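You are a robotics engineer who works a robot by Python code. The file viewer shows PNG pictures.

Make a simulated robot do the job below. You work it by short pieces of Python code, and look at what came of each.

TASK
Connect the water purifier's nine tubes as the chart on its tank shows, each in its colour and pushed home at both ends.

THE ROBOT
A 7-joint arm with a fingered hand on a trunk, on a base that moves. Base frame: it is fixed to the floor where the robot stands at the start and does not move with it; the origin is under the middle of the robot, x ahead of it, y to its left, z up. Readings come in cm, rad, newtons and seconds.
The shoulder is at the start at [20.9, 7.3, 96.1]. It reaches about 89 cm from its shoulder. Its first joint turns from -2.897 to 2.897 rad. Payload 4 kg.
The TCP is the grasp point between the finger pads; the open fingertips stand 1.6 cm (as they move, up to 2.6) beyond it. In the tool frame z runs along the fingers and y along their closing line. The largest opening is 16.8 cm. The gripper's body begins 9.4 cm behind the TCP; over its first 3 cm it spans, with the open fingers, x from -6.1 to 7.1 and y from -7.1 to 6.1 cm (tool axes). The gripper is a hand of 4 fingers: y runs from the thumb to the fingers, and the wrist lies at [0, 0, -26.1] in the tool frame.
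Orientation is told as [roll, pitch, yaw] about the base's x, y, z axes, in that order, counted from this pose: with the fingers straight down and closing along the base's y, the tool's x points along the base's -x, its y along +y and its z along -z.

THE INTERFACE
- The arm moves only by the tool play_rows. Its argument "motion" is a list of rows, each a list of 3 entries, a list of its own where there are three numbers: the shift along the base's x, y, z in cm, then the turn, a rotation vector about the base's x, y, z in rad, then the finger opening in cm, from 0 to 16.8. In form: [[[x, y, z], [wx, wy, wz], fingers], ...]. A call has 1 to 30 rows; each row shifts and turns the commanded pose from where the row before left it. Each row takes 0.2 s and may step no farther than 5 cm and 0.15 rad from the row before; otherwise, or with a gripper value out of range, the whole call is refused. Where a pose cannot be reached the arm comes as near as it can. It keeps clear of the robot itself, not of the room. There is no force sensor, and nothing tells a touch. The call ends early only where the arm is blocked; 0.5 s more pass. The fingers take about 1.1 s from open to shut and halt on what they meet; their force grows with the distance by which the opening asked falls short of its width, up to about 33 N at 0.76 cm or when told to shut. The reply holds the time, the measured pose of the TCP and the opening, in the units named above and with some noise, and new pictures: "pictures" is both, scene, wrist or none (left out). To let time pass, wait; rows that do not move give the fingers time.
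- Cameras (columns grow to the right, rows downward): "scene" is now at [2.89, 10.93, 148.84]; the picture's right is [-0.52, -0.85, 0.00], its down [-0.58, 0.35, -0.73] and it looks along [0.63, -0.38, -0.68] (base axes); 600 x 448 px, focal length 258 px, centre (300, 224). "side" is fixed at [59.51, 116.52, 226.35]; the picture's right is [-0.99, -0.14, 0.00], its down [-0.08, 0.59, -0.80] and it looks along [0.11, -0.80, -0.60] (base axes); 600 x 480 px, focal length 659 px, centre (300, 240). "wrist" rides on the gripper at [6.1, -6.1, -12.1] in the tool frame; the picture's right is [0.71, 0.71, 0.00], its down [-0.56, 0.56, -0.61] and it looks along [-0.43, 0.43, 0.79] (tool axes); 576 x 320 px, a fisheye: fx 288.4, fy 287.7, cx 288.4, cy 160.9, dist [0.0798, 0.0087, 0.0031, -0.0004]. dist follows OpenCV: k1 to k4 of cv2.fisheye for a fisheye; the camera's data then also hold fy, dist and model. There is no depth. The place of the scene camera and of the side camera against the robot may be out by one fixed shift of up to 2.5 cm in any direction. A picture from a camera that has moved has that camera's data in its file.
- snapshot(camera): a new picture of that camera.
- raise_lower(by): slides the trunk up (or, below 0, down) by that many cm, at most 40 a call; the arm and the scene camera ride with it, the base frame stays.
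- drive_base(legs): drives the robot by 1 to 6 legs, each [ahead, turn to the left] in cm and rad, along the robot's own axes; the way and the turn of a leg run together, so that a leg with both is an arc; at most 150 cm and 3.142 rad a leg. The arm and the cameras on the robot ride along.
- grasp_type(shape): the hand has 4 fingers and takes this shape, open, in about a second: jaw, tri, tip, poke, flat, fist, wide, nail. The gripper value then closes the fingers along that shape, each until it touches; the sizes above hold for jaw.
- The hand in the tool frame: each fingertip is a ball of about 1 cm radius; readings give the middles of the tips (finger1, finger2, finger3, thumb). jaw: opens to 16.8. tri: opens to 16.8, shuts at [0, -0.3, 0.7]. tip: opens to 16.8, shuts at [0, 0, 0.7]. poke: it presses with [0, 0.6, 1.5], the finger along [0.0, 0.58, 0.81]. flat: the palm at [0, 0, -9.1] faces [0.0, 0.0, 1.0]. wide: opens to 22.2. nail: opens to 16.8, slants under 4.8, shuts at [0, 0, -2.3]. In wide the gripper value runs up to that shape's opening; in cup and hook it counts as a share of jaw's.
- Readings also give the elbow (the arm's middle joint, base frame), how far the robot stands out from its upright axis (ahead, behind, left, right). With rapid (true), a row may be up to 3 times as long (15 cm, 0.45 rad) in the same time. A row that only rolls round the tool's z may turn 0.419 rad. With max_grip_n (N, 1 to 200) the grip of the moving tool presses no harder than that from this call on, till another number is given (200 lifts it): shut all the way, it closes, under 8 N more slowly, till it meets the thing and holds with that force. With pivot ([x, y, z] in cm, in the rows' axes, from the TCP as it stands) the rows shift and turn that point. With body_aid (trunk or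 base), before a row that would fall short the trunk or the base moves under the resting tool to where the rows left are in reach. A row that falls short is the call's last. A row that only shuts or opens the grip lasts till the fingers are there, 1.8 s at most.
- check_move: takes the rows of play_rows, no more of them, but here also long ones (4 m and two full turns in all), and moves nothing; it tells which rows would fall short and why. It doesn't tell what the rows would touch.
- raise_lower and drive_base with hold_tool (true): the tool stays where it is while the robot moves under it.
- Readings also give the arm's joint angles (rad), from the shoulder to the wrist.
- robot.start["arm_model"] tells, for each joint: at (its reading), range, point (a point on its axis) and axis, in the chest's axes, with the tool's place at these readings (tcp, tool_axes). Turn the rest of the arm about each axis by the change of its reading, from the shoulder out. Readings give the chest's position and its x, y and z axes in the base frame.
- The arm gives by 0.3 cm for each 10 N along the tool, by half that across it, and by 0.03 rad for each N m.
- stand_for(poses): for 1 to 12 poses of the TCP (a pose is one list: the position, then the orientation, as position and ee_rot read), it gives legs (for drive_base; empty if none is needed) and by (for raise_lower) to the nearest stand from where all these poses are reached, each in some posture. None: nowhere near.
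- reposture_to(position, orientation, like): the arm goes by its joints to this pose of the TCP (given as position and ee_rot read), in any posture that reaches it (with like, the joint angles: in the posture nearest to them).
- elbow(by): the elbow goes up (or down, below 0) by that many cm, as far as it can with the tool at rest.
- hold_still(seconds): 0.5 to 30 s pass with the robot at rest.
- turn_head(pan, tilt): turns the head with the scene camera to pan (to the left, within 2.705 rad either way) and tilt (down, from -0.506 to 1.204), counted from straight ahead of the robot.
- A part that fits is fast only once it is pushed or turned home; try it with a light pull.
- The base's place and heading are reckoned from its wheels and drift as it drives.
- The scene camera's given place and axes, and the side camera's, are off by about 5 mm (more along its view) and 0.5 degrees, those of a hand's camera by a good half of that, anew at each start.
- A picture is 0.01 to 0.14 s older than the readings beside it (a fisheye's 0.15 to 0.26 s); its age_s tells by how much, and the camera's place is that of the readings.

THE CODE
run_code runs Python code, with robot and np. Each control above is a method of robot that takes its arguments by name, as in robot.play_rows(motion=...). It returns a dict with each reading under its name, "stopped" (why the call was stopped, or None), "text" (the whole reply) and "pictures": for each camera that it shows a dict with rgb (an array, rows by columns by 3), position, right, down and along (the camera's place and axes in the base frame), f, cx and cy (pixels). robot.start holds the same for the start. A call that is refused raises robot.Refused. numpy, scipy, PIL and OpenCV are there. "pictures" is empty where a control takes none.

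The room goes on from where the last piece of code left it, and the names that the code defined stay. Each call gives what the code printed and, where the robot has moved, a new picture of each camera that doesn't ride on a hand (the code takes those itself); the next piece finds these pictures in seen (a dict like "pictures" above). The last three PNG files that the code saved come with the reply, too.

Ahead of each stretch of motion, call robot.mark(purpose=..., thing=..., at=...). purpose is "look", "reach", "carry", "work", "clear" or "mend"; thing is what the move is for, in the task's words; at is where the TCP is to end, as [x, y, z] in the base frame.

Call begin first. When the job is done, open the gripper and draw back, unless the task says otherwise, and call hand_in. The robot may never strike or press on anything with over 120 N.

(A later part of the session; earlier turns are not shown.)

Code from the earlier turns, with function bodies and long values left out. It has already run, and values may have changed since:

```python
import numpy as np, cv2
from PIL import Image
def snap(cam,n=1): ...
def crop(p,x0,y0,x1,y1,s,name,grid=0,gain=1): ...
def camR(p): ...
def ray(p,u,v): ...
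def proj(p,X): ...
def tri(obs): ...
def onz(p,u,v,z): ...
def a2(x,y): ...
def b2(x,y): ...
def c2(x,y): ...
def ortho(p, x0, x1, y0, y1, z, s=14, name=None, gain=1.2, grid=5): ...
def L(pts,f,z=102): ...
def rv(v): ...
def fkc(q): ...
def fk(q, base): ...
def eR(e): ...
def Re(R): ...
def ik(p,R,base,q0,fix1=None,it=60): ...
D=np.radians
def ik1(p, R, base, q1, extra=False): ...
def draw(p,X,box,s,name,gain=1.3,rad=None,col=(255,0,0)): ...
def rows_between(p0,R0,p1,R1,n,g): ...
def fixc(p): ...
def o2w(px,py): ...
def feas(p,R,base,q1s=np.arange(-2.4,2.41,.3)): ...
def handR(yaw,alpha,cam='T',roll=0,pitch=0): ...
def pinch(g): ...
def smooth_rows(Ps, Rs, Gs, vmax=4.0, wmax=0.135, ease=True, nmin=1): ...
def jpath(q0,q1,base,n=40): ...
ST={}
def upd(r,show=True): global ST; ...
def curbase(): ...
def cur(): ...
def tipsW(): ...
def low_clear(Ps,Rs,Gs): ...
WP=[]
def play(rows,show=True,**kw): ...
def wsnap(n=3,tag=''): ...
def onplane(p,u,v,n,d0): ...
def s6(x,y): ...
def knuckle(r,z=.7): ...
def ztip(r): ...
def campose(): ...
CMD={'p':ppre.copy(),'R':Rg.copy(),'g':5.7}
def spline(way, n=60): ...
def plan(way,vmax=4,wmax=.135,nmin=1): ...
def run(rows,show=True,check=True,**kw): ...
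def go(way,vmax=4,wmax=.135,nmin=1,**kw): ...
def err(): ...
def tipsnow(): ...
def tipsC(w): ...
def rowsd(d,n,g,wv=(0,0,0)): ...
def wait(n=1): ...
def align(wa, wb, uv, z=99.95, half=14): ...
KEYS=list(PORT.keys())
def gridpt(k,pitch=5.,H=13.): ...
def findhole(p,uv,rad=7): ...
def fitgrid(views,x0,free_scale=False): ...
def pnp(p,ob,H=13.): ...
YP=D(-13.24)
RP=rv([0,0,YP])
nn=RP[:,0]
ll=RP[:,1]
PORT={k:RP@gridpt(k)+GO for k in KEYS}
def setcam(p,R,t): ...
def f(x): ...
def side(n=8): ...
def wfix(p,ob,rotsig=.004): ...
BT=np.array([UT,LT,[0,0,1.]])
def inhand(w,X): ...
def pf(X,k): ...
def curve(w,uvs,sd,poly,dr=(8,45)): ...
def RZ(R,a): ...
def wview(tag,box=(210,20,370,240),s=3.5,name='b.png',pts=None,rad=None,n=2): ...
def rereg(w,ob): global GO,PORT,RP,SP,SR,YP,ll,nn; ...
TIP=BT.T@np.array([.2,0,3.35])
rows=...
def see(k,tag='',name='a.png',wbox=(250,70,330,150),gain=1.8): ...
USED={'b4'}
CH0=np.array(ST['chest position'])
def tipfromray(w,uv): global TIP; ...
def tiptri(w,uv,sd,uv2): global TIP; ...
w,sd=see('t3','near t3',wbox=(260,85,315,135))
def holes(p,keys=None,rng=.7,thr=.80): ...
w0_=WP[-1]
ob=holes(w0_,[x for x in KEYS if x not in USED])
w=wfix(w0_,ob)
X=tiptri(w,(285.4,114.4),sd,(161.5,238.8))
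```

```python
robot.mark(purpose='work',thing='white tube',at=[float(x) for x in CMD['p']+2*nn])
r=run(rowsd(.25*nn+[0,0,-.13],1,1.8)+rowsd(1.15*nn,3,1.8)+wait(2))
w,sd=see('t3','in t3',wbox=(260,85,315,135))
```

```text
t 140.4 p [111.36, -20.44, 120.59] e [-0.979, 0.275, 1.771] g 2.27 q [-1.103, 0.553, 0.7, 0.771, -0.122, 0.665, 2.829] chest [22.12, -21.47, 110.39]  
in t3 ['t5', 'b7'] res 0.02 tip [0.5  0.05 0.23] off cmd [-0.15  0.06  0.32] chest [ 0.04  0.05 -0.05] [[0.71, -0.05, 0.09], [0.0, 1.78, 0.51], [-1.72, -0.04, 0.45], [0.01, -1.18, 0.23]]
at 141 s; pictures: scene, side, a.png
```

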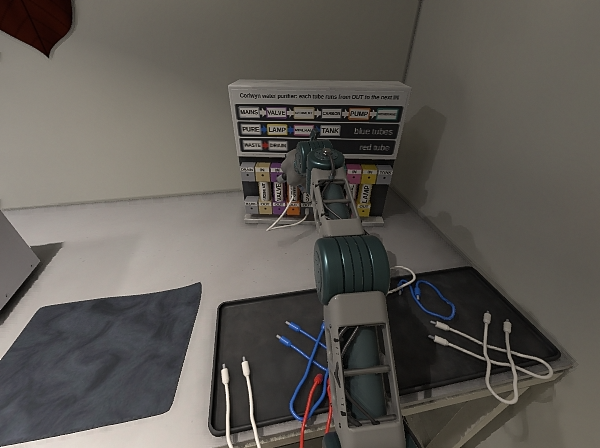

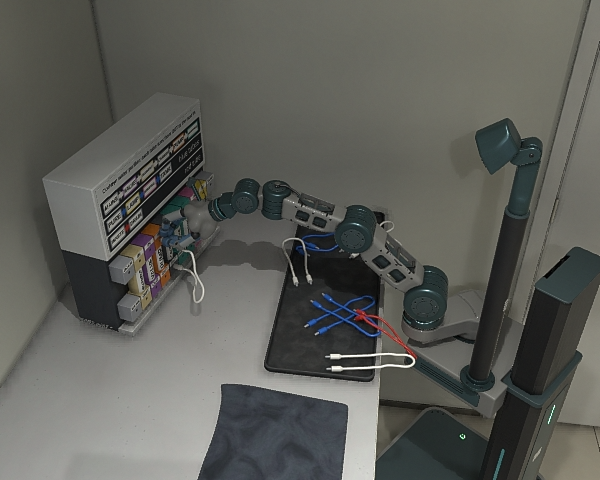

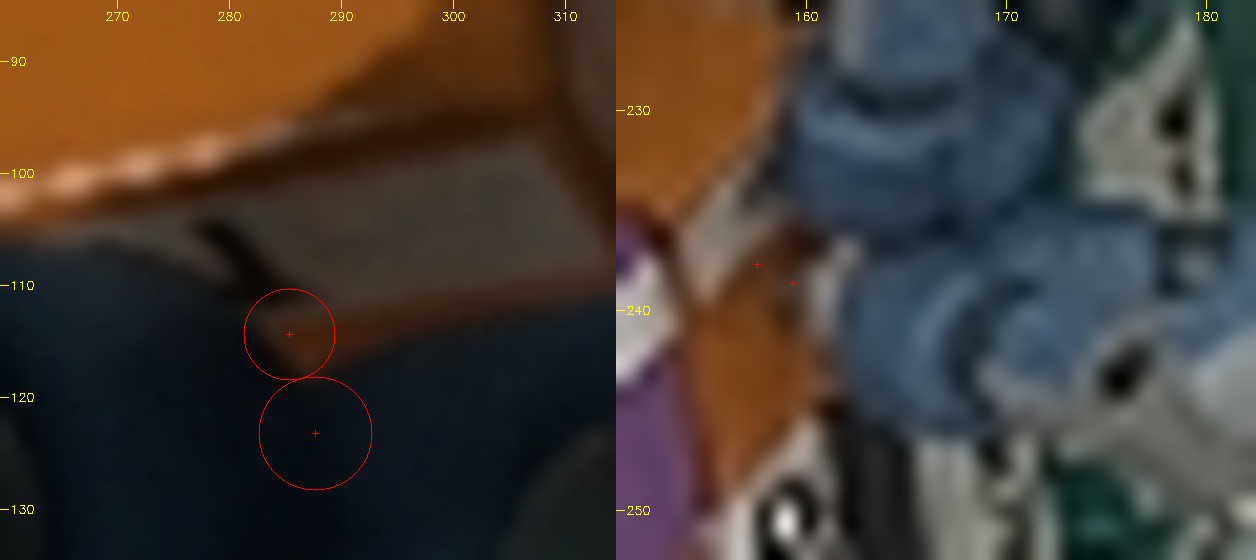

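```python
r=run(rowsd(1.0*nn,3,1.8)+wait(2))
w,sd=see('t3','home t3',wbox=(245,85,335,200))
```

```text
t 141.9 p [111.98, -20.62, 120.62] e [-0.977, 0.274, 1.776] g 2.24 q [-1.056, 0.496, 0.738, 0.703, -0.115, 0.7, 2.833] chest [21.83, -21.49, 110.4]  
home t3 [] res -1 tip [1.04 0.11 0.14] off cmd [-0.6   0.12  0.24] chest [-0.24 -0.04 -0.04] [[0.71, -0.05, 0.09], [-0.03, 1.78, 0.38], [-1.72, -0.04, 0.45], [-0.04, -1.1, 0.22]]
at 142 s; pictures: scene, side, a.png
```

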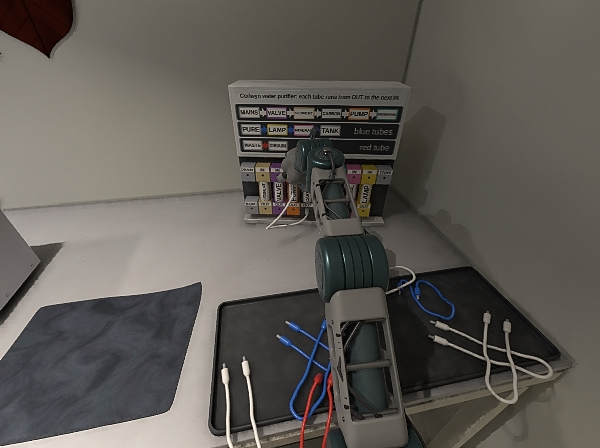

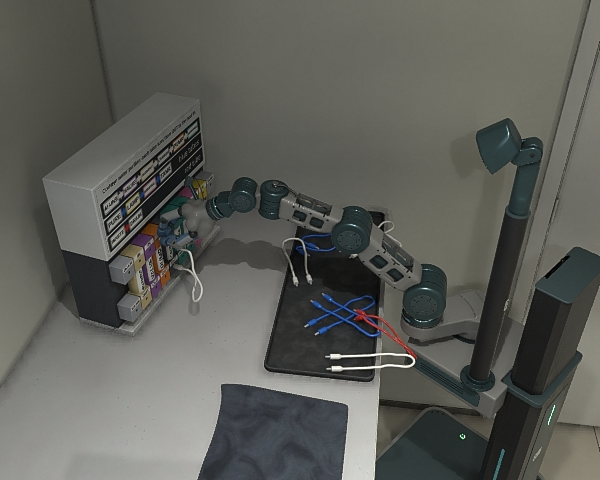

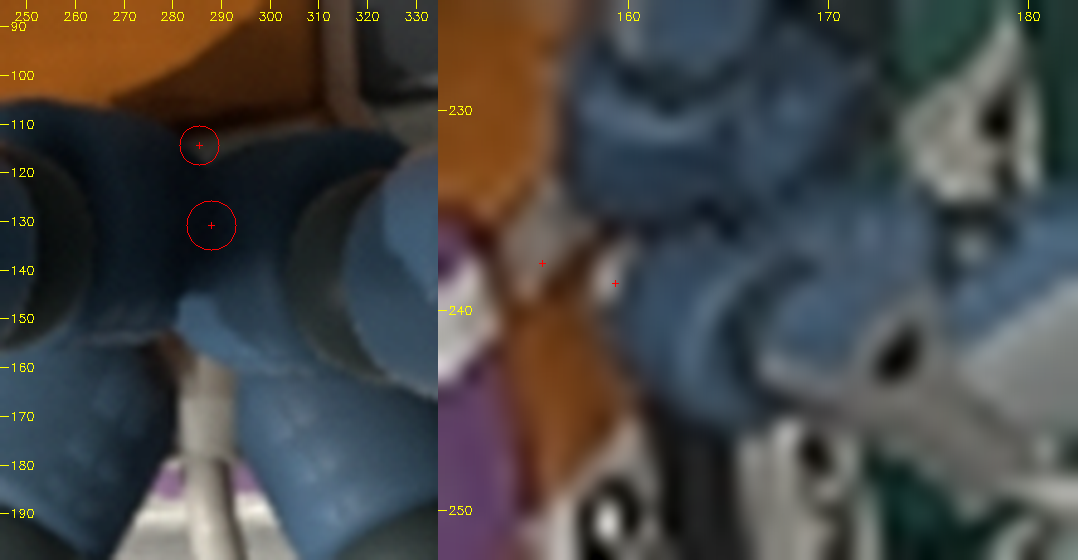

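```python
pH=np.array(ST['position'])
r=run(rowsd(-1.0*nn,2,1.8)+wait(2)); print('moved',RP.T@(np.array(ST['position'])-pH))
w,sd=see('t3','pull t3',wbox=(245,85,335,200))
```

```text
t 142.9 p [111.66, -20.75, 120.58] e [-0.988, 0.276, 1.77] g 2.22 q [-1.129, 0.593, 0.728, 0.73, -0.134, 0.668, 2.833] chest [22.18, -21.56, 110.46]  
moved [-0.28 -0.2  -0.04]
pull t3 ['t5'] res -1 tip [ 0.94 -0.12 -0.08] off cmd [ 0.27 -0.11 -0.01] chest [ 0.12 -0.02  0.02] [[0.71, -0.05, 0.09], [0.05, 1.64, 0.35], [-1.8, 0.03, 0.46], [-0.03, -1.18, 0.15]]
at 143 s; pictures: scene, side, a.png
```

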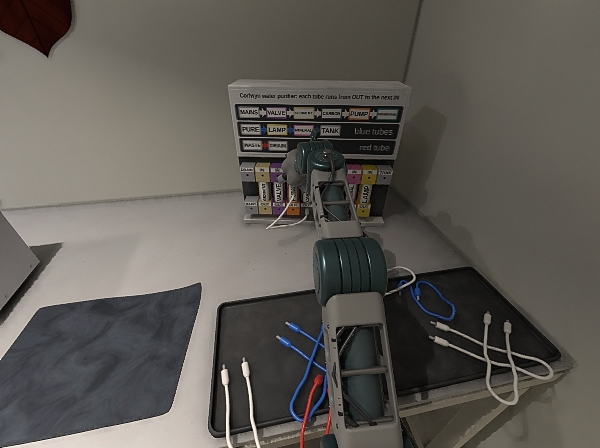

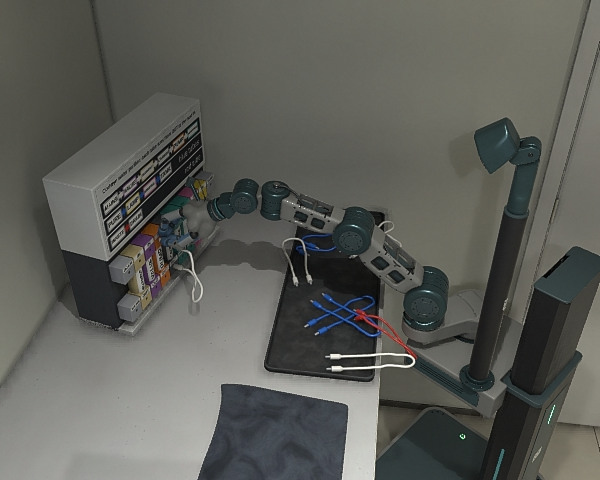

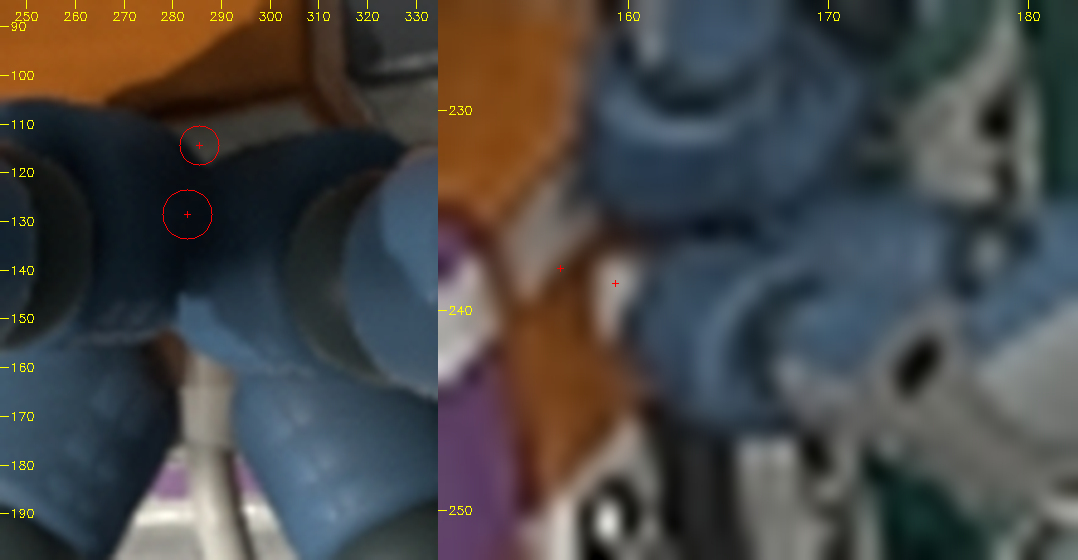

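```python
USED.add('t3')
robot.mark(purpose='clear',thing='white tube',at=[float(x) for x in CMD['p']-12*nn+[0,0,4]])
p0=CMD['p'].copy(); R0=CMD['R'].copy()
r=run(rowsd(-.7*nn,1,3.4)+rowsd(-.6*nn+[0,0,.3],1,3.4),show=False,check=False)
r=go([(p0-4*nn+[0,0,2.5],R0,3.8),(p0-12*nn+[0,0,4],handR(YP,D(30)),3.8)],vmax=3.5); run(wait(1),False,False)
w=wsnap(2,'done1'); crop(w,100,0,480,320,2,'a.png',20,1.4); sd=side(8); crop(sd,140,215,240,320,7,'b.png',10,1.2)
```

```text
t 145.2 p [99.79, -17.74, 124.51] e [-0.888, 0.659, 1.796] g 3.79 q [-1.571, 0.901, 0.358, 1.21, 0.267, 0.525, 2.358] chest [22.11, -21.42, 110.44]
at 146 s; pictures: scene, side, a.png, b.png
```

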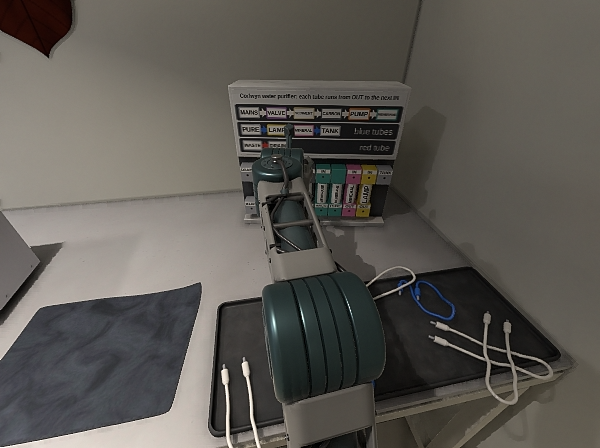

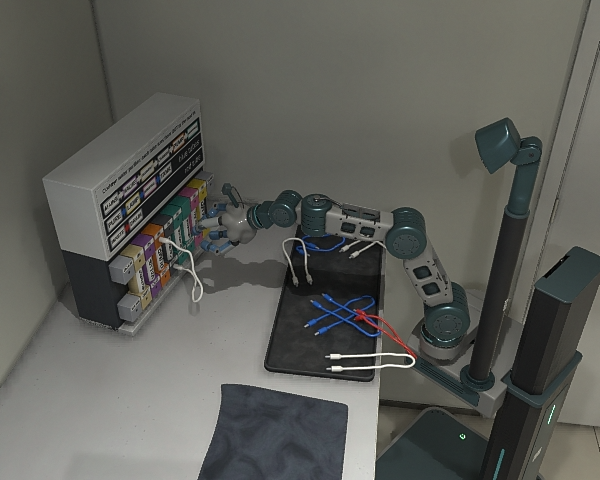

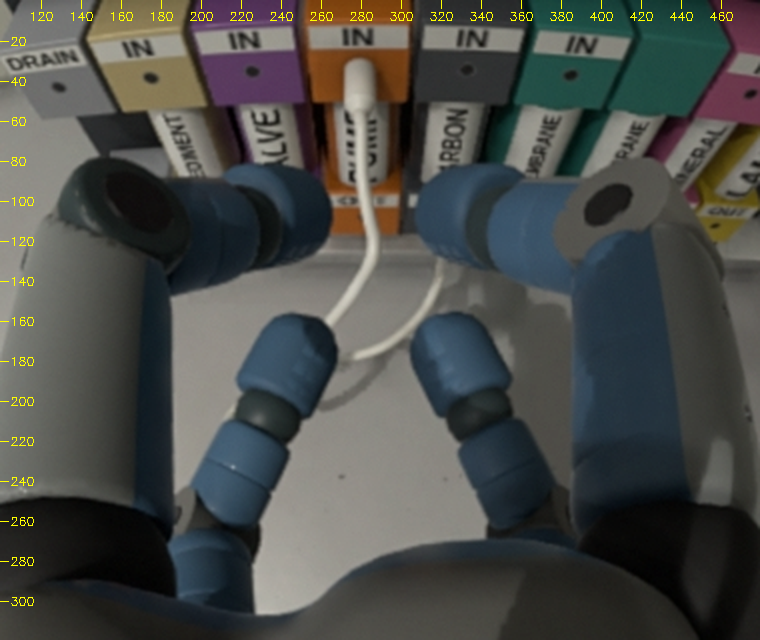

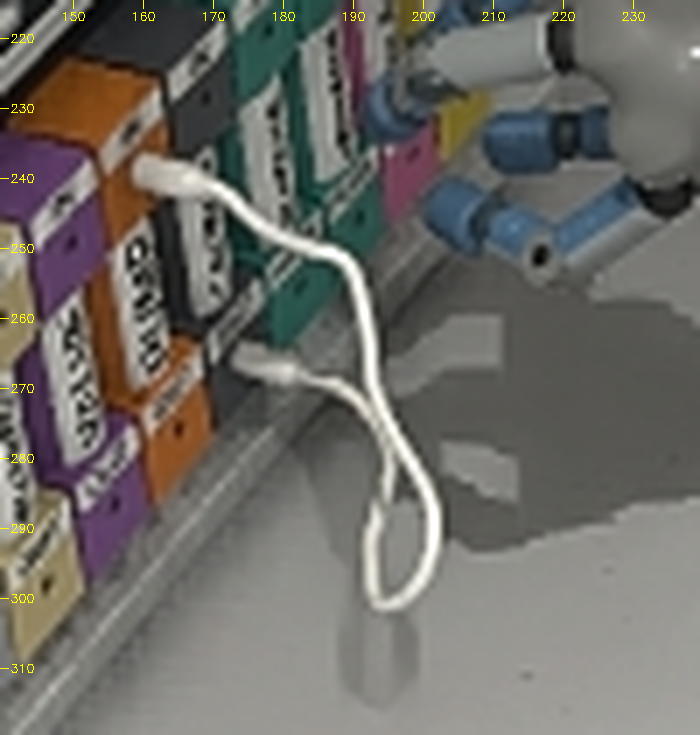

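```python
ortho(sd,42,90,-70,8,99.95,15,'a.png',1.15)
def tryrows(way,**kw):
    rows=plan(way,**kw); return len(rows),robot.check_move(motion=rows[:30])['text'].split('\n')[0][:260]
A=np.array([68.4,-25.1,100]); Rg=handR(D(-40),D(35)); pg=A-Rg@pinch(2.7)
print(feas(pg,Rg,curbase())[:4])
print(tryrows([(np.array([80,-22,116.]),handR(D(-30),D(35)),3.8),(pg+[0,0,3],Rg,3.8),(pg,Rg,3.8)]))
```

```text
[(np.float64(0.29), np.float64(-2.4), array([-2.4 ,  1.72,  0.18,  2.28,  0.59, -0.1 ,  2.91])), (np.float64(0.22), np.float64(-0.0), array([-0.  , -2.  ,  0.24,  2.35,  1.2 ,  0.68, -2.62])), (np.float64(0.14), np.float64(0.3), array([ 0.3 , -2.21,  0.38,  2.11,  1.23,  0.64, -2.76])), (np.float64(0.09), np.float64(-2.1), array([-2.1 ,  1.41,  0.03,  2.48,  0.6 , -0.15,  2.94]))]
(12, "would fall short: row 10, 11, 12 (row 10: the arm would meet the robot's body; short by 2.2 cm and 0.017 rad; another posture of the arm reaches the last pose; with body_aid the robot looks for a place from which the rows are in reach)")
at 146 s; pictures: scene, side, a.png
```

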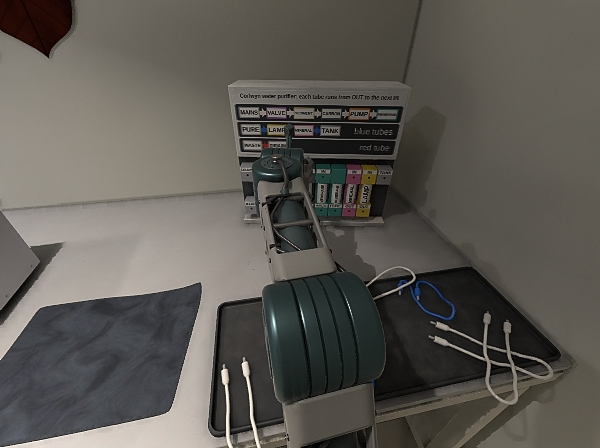

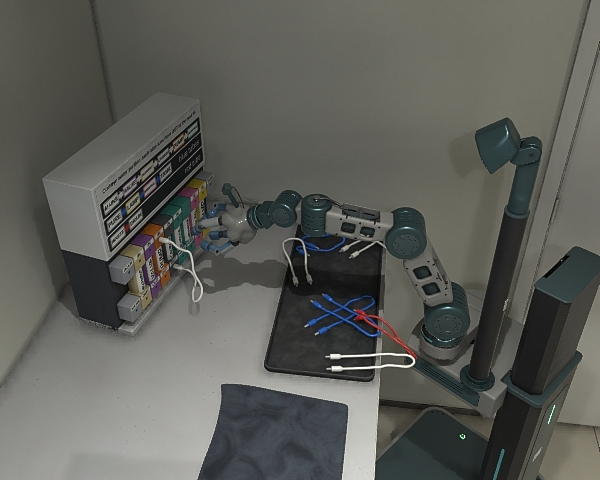

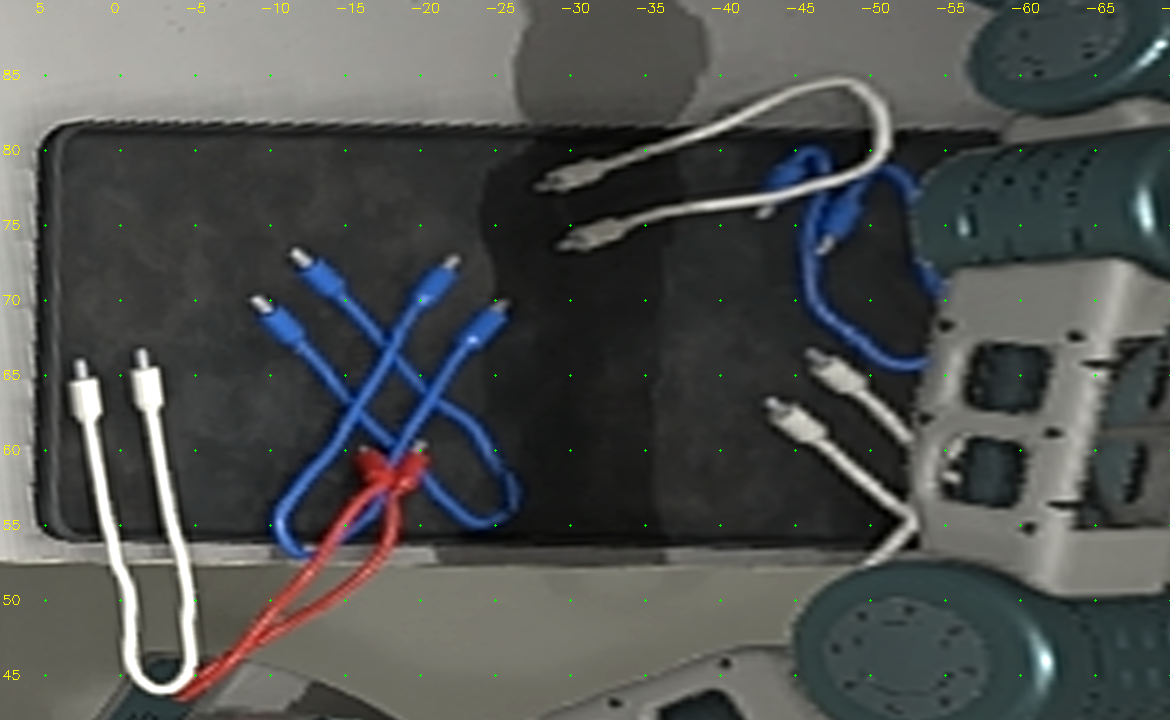

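```python
sd=side(16); crop(sd,335,290,420,365,11,'a.png',10,1.3)
s_=[x for x in WP if x['tag']=='w4a lifted'][0]
crop(WP[0],470,200,576,320,6,'b.png',10,1.6)
```

```text
at 146 s; pictures: a.png, b.png
```

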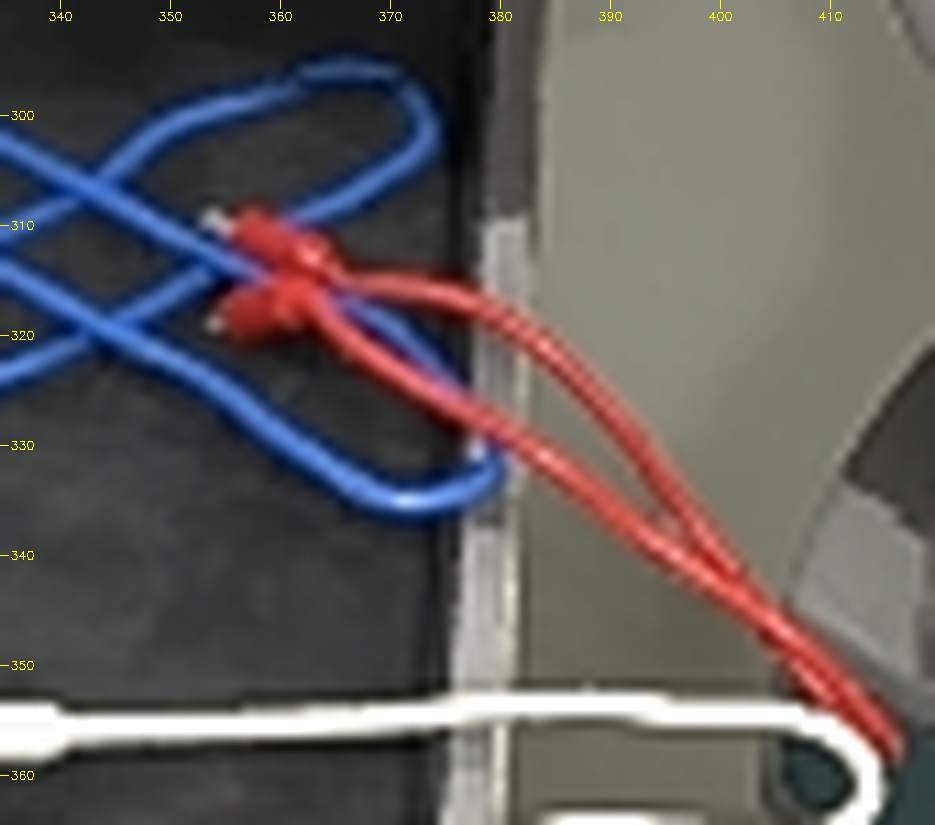

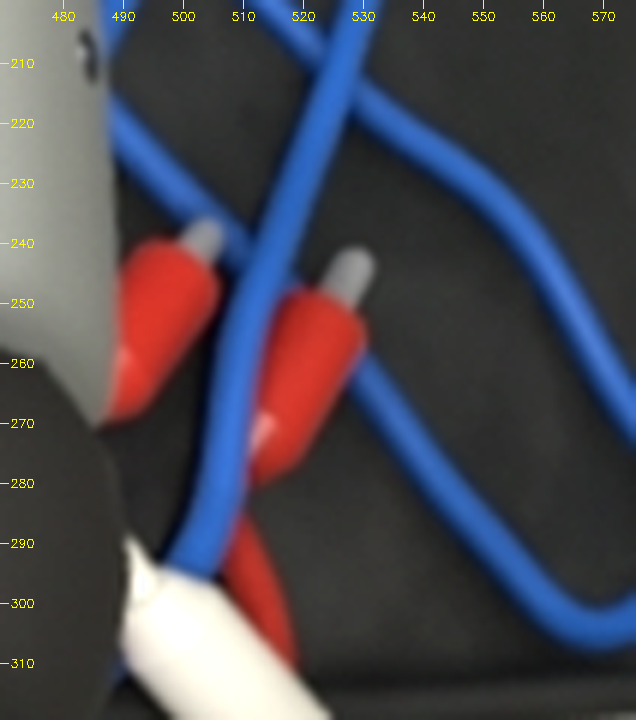

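```python
robot.mark(purpose='reach',thing='red tube',at=[52,-12,101])
def drive(legs,**kw):
    r=upd(robot.drive_base(legs=legs,**kw),False); CMD['p'],CMD['R']=cur(); print('base',np.array(curbase()),'p',CMD['p'],r['stopped']); return r
drive([[-17,0]])
Rv=RZ(handR(D(-42),D(88)),-D(90)); pv=np.array([52,-12.5,108.5])
print(feas(pv,Rv,curbase())[:3])
way=[(np.array([66,-10,119.]),RZ(handR(D(-28),D(62)),-D(45)),4),(pv,Rv,4)]
print(tryrows(way+[(pv-[0,0,7],Rv,4)]))
r=go(way); run(wait(1),False,False)
w=wsnap(3,'over red'); sd=side(8); crop(w,100,0,480,320,2.5,'a.png',20,1.4); crop(sd,335,270,430,365,9,'b.png',10,1.2)
```

```text
base [  8.6  -11.36  -0.64 110.52] p [ 86.21  -7.65 124.49] None
[(np.float64(0.66), np.float64(-1.8), array([-1.8 ,  1.52,  0.05,  1.72,  0.06,  1.34,  1.1 ])), (np.float64(0.65), np.float64(-1.5), array([-1.5 ,  1.18, -0.14,  1.92,  0.06,  1.33,  1.14])), (np.float64(0.65), np.float64(0.3), array([ 0.3 , -1.51,  0.01,  1.76,  0.16,  1.36,  1.93]))]
(15, 'every row is in reach')
t 150.4 p [52.13, -12.41, 108.45] e [0.022, 0.029, -3.092] g 3.91 q [-1.564, 1.267, -0.099, 1.88, 0.037, 1.325, 1.141] chest [8.6, -11.37, 110.54]
at 151 s; pictures: scene, side, a.png, b.png
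```

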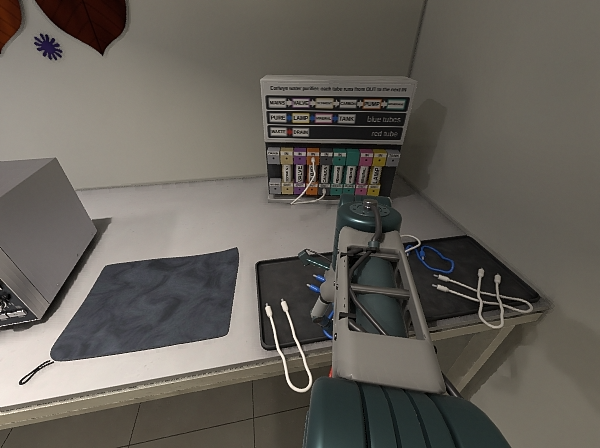

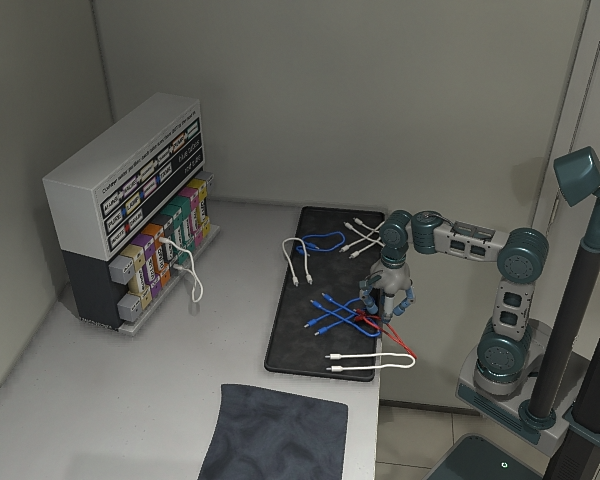

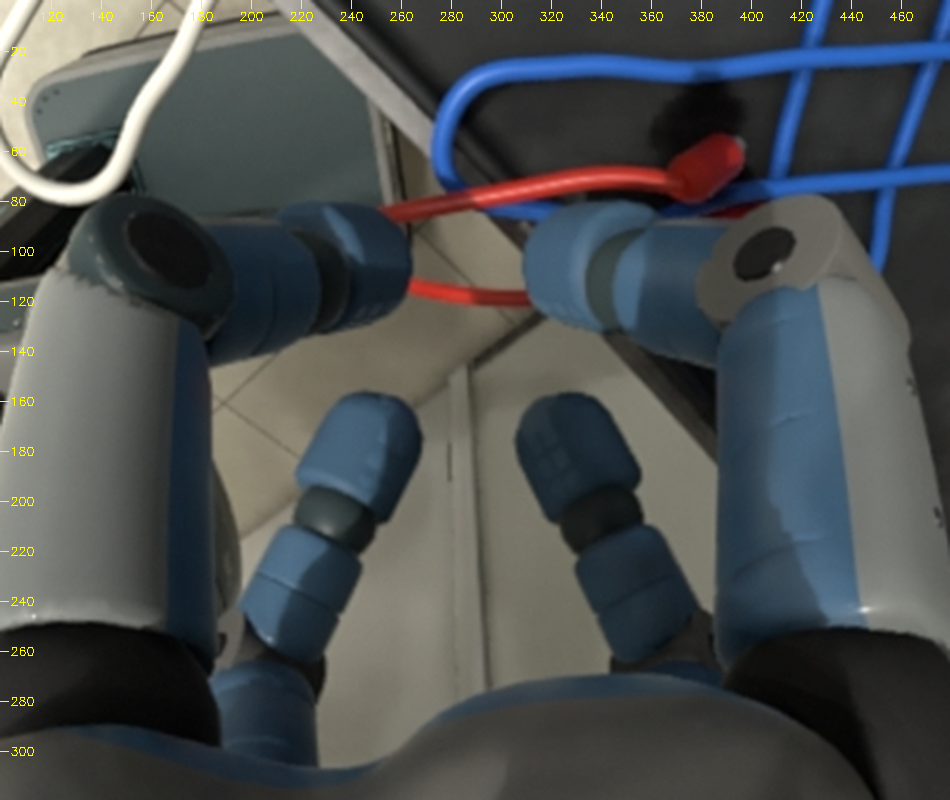

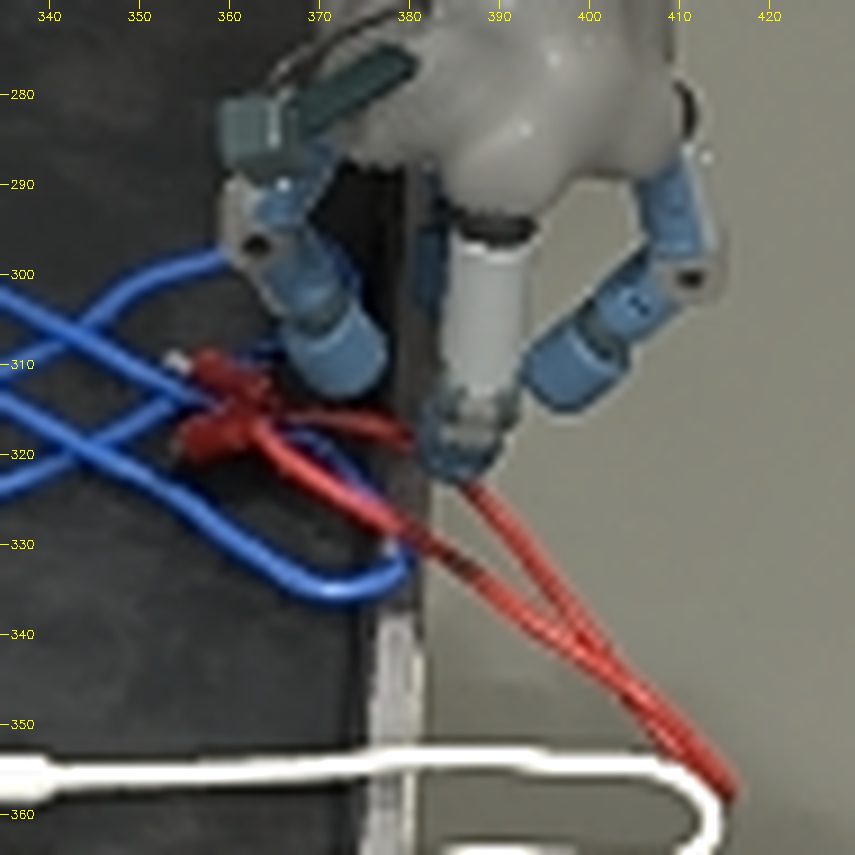

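```python
T4=tipsC(w); print(proj(sd,T4))
C=curve(w,[(255,85.5),(280,80),(300,76),(320,72.5),(345,70),(365,71.5)],sd,[(362,316),(366,320.5),(371,324),(380,329.3),(388,334),(398,341),(405,347)]); print(C,np.linalg.norm(C-w['position'],axis=1))
C2=curve(w,[(266,115),(290,117.5),(308,118.5)],sd,[(372,316),(380,318.5),(388,324),(394,332),(400,341)]); print(C2)
print('w5',curve(w,[(175,10),(158,45),(145,72),(128,77)],sd,[(385,353),(400,353.5),(408,354.5),(413,358),(414,362)]))
```

```text
[[373.99 308.74]
 [385.02 302.07]
 [396.62 310.63]
 [385.35 317.77]]
[[ 50.68 -10.79 100.67]
 [ 52.41 -11.63 101.05]
 [ 53.7  -12.3  101.26]
 [ 54.93 -13.02 101.35]
 [ 56.39 -13.95 101.58]
 [ 57.41 -14.84 101.88]] [21.62 21.   20.72 20.68 20.68 20.74]
[[ 46.85 -15.55  94.05]
 [ 50.58 -14.77 100.23]
 [ 51.57 -15.86 100.19]]
w5 [[ 51.07  -3.18 101.41]
 [ 48.26  -3.72 101.11]
 [ 45.67  -4.12 100.69]
 [ 44.23  -3.27 100.47]]
at 151 s; pictures: none, as the robot has not moved
```

```python
Rv=RZ(handR(D(-26),D(84)),-D(90)); Gp=np.array([49.7,-10.3,100.35]); pg=Gp-.7*Rv[:,2]
r=go([(pg+[0,0,3],Rv,3.6),(pg,Rv,3.6)],vmax=2.2); run(wait(1),False,False)
w=wview('red astride',(190,60,390,240),3.5,'a.png')
```

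```text
t 152.2 p [49.76, -10.21, 100.97] e [0.076, 0.072, -2.81] g 3.69 q [-1.649, 1.312, -0.164, 2.217, 0.031, 0.986, 0.911] chest [8.59, -11.36, 110.54]
at 153 s; pictures: scene, side, a.png
```

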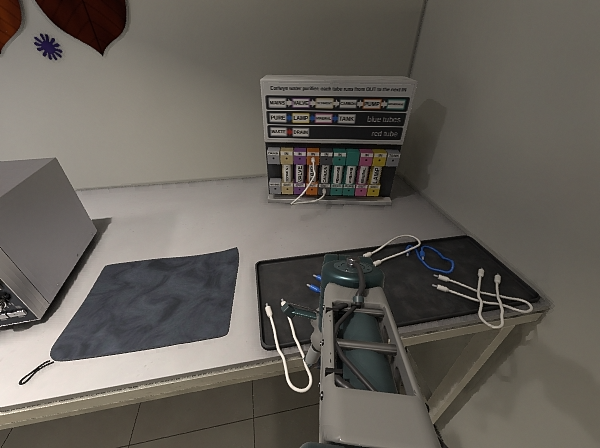

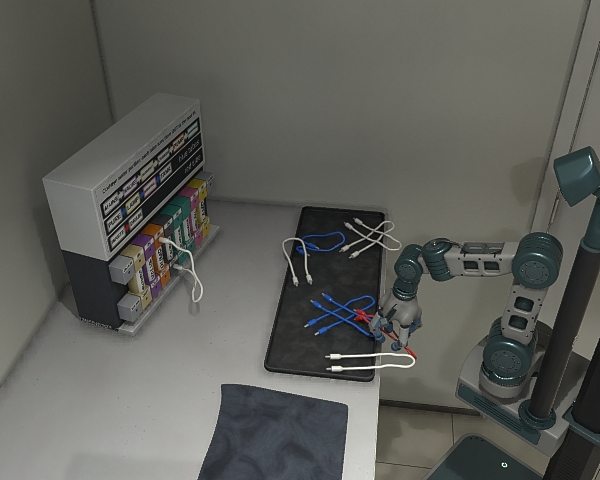

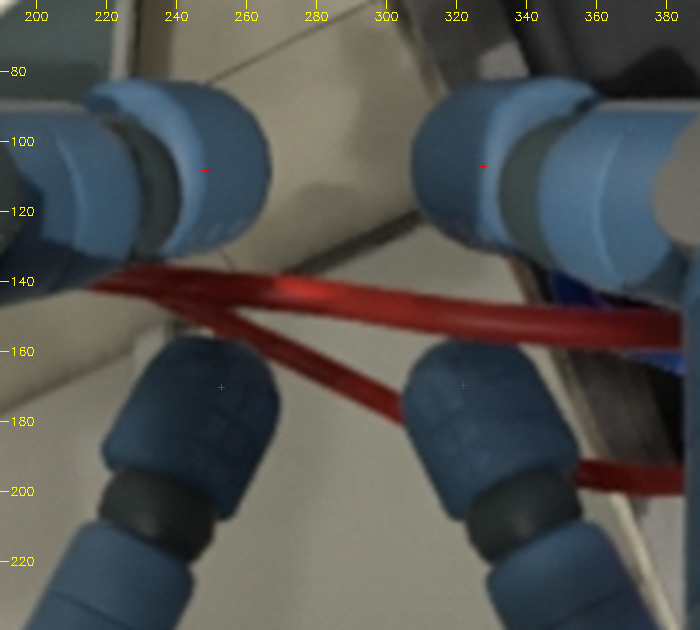

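```python
dv=np.array([np.cos(D(-26)),np.sin(D(-26)),0]); lv=np.array([-dv[1],dv[0],0])
r=run(rowsd(-.8*dv-.4*lv+[0,0,-1.0],2,3.6)+wait(1)+rowsd([0,0,0],1,0),max_grip_n=15); print(ST['fingertips'])
robot.mark(purpose='carry',thing='red tube',at=[63,-32,101])
r=run(rowsd([.3,0,1.5],2,0)+rowsd([1.5,-.6,4],2,0)+wait(1),show=False)
w=wview('red lifted',(100,0,480,320),1.8,'a.png'); sd=side(2); crop(sd,315,270,430,375,7,'b.png',10,1.2)
```

```text
t 154.8 p [48.78, -10.36, 99.99] e [0.076, 0.073, -2.811] g 0.11 q [-1.656, 1.335, -0.182, 2.267, 0.028, 0.949, 0.902] chest [8.58, -11.35, 110.54]  
[[1.22, -0.04, 0.84], [0.0, 1.34, 0.91], [-1.4, -0.02, 0.85], [-0.01, -1.57, 0.83]]
at 158 s; pictures: scene, side, a.png, b.png
```

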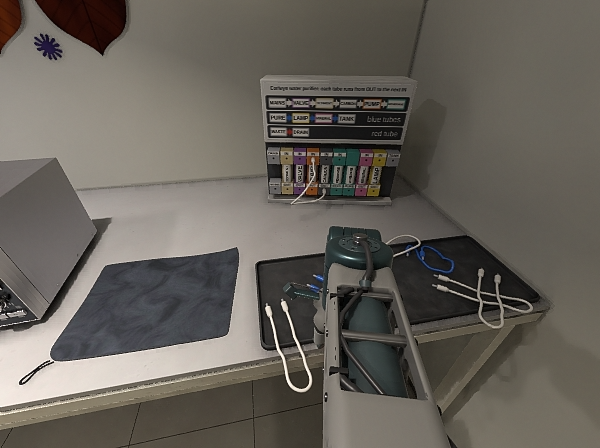

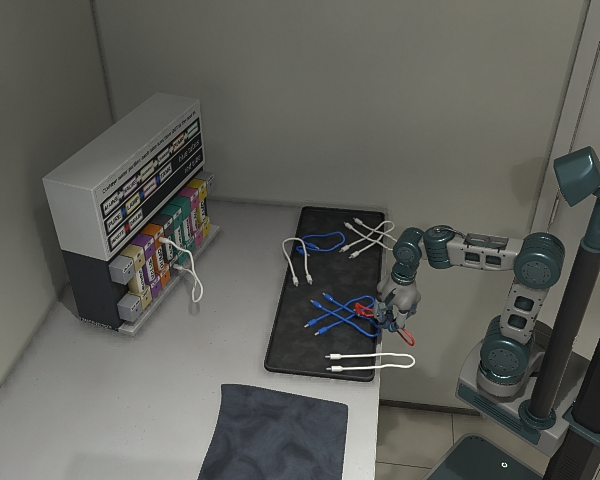

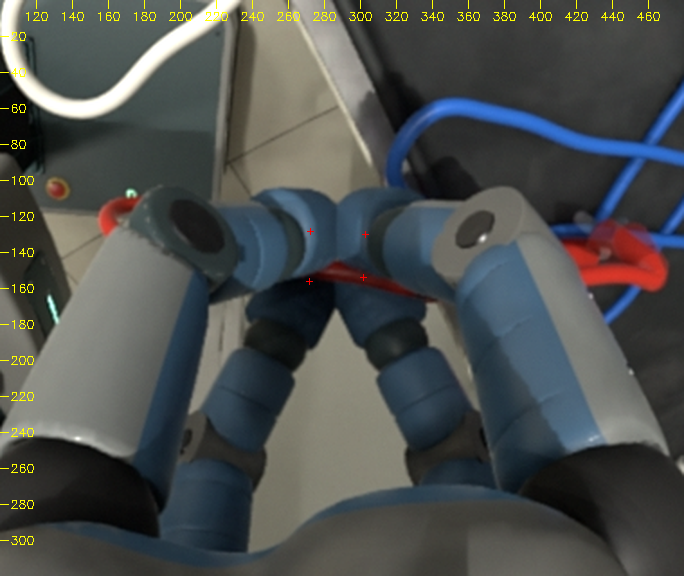

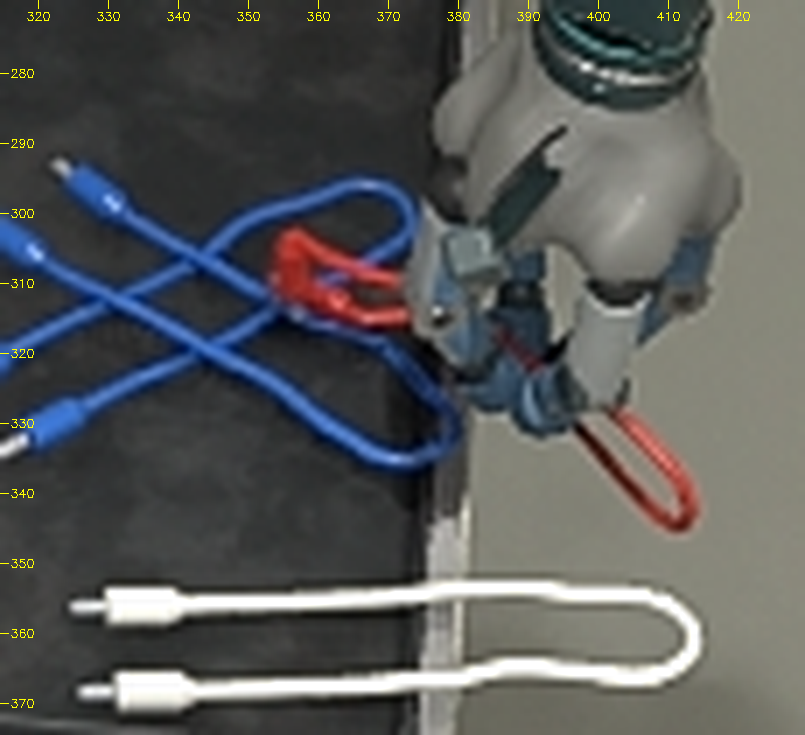

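```python
Rv2=RZ(handR(D(-24),D(90)),-D(90)); dv=np.array([np.cos(D(-25)),np.sin(D(-25)),0]); GF=np.array([60.1,-32.1,101.0])
r=go([(CMD['p']+[.5,-.3,5],Rv2,0),(np.array([58,-22,113.5]),Rv2,0),(GF+4.5*dv+[0,0,11],Rv2,0)],vmax=2.8); run(wait(2),False,False)
w=wview('red over',(100,0,576,320),1.6,'a.png',n=1); sd=side(1); crop(sd,280,225,400,345,7,'b.png',10,1.2)
```

```text
t 161.9 p [64.19, -33.96, 111.92] e [-0.002, -0.002, -2.77] g 0.12 q [-0.956, 0.918, 0.433, 1.08, 0.019, 1.632, 0.581] chest [8.53, -11.43, 110.67]
at 163 s; pictures: scene, side, a.png, b.png
```

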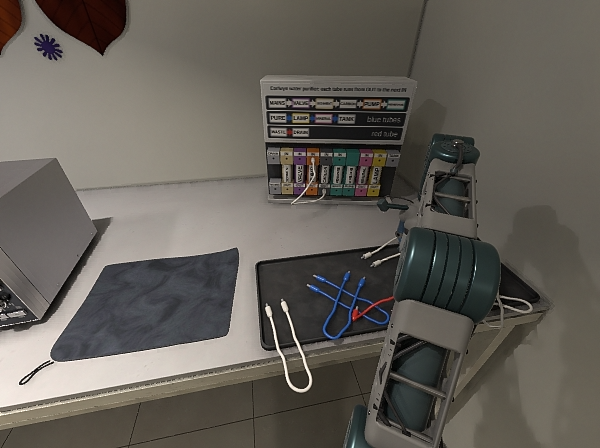

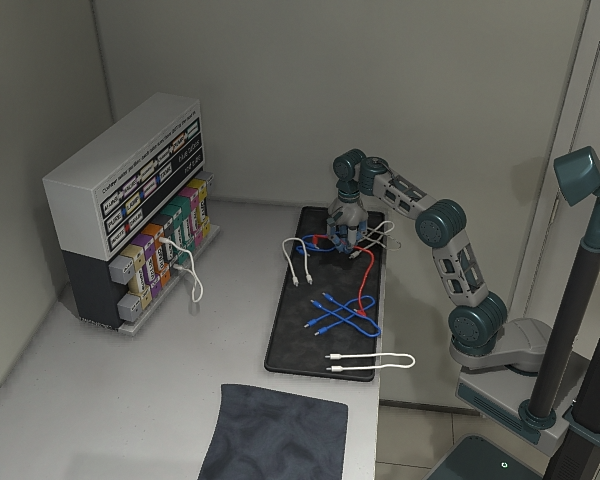

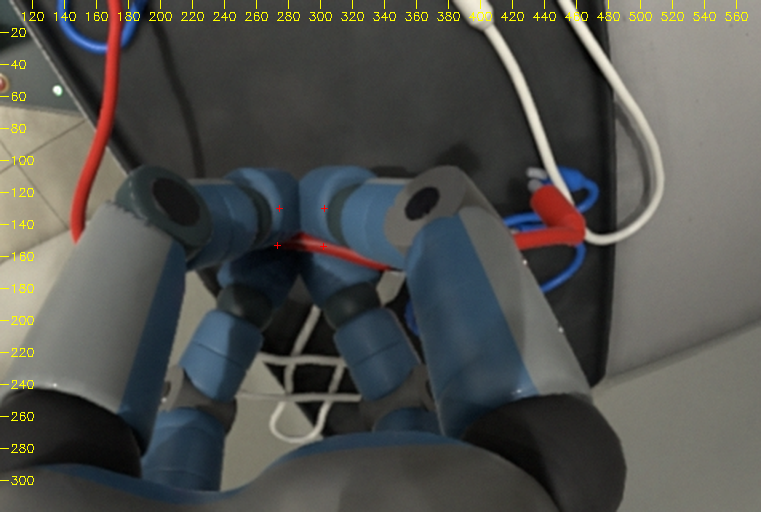

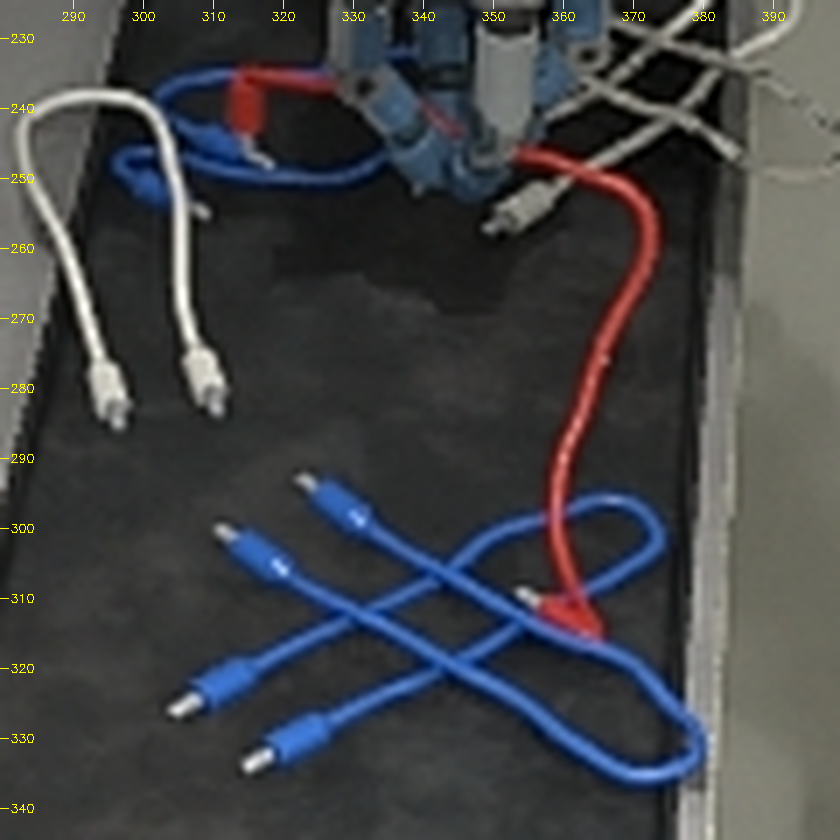

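```python
r=go([(np.array([60.5,-28.5,118.]),Rv2,0),(np.array([59,-27,123.]),Rv2,0)],vmax=2.5); run(wait(3),False,False)
sd=side(1); crop(sd,290,215,400,345,6,'b.png',10,1.2); sc=snap('scene',1); crop(sc,290,190,450,350,5,'a.png',10,1.4)
```

```text
t 165.0 p [59.02, -27.0, 123.08] e [0.0, 0.001, -2.773] g 0.11 q [-0.965, 0.85, 0.218, 0.984, 0.002, 1.939, 0.675] chest [8.53, -11.42, 110.67]
at 166 s; pictures: scene, side, b.png, a.png
```

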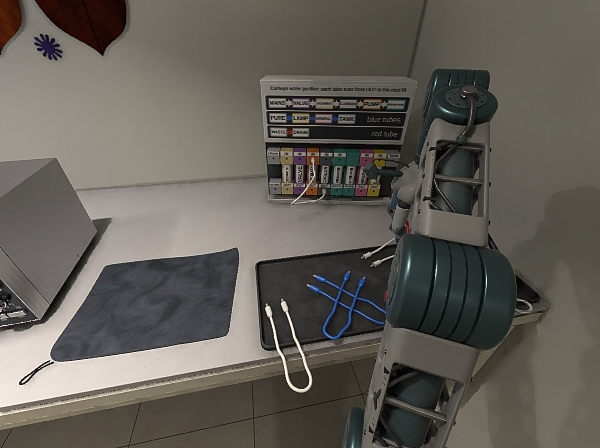

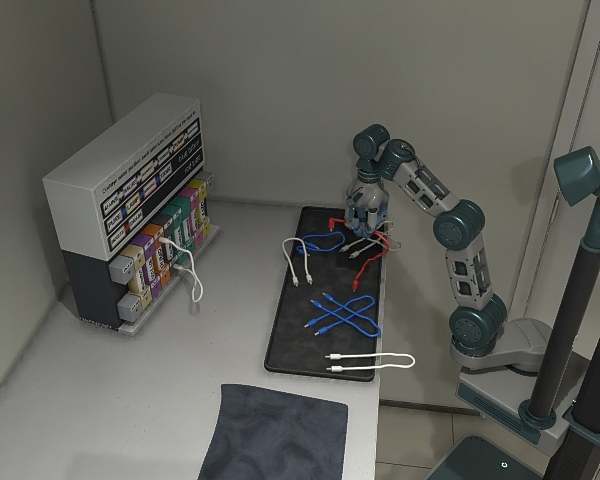

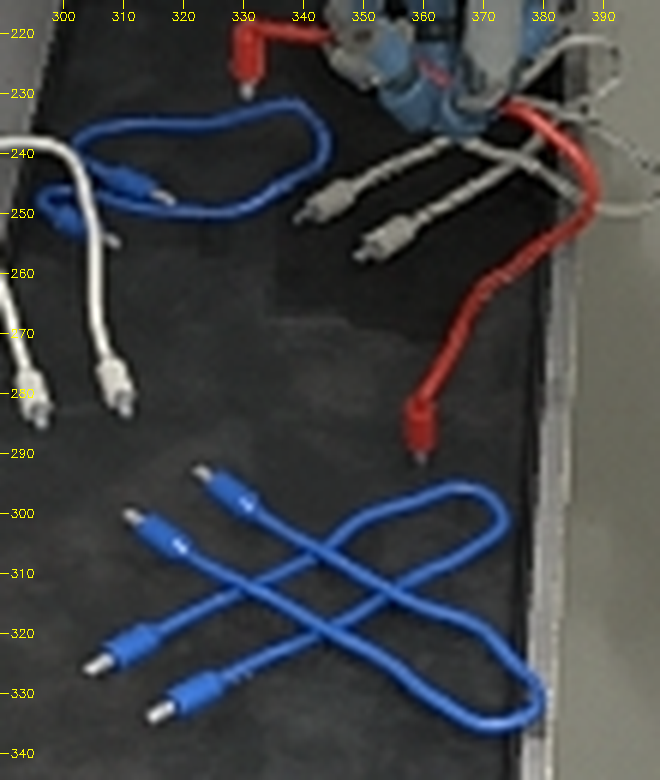

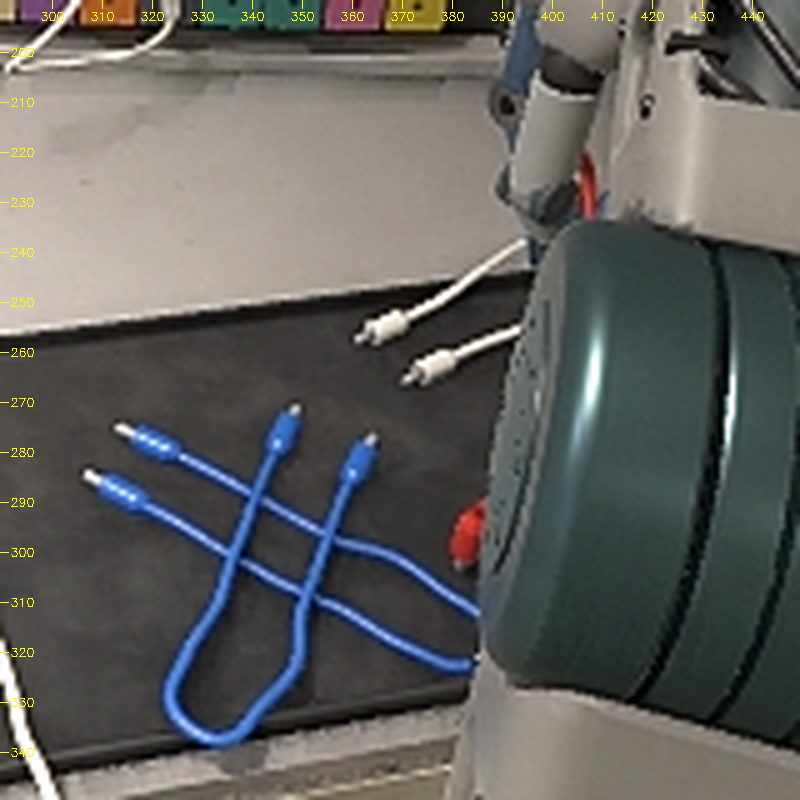

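```python
GF=np.array([60.1,-33.0,101.0])
r=go([(np.array([63,-34,121.]),RZ(handR(D(-24),D(86)),-D(90)),0),(GF+4.5*dv+[0,0,14],Rv2,0),(GF+4.5*dv+[0,0,6],Rv2,0)],vmax=2.5); run(wait(2),False,False)
w=wview('red low',(100,0,576,320),1.6,'a.png',n=1); sd=side(1); crop(sd,280,225,400,315,7,'b.png',10,1.2)
```

```text
t 172.3 p [64.25, -34.86, 107.21] e [-0.001, 0.007, -2.772] g 0.12 q [-0.986, 0.984, 0.447, 1.234, -0.045, 1.459, 0.607] chest [8.53, -11.42, 110.84]
at 174 s; pictures: scene, side, a.png, b.png
```

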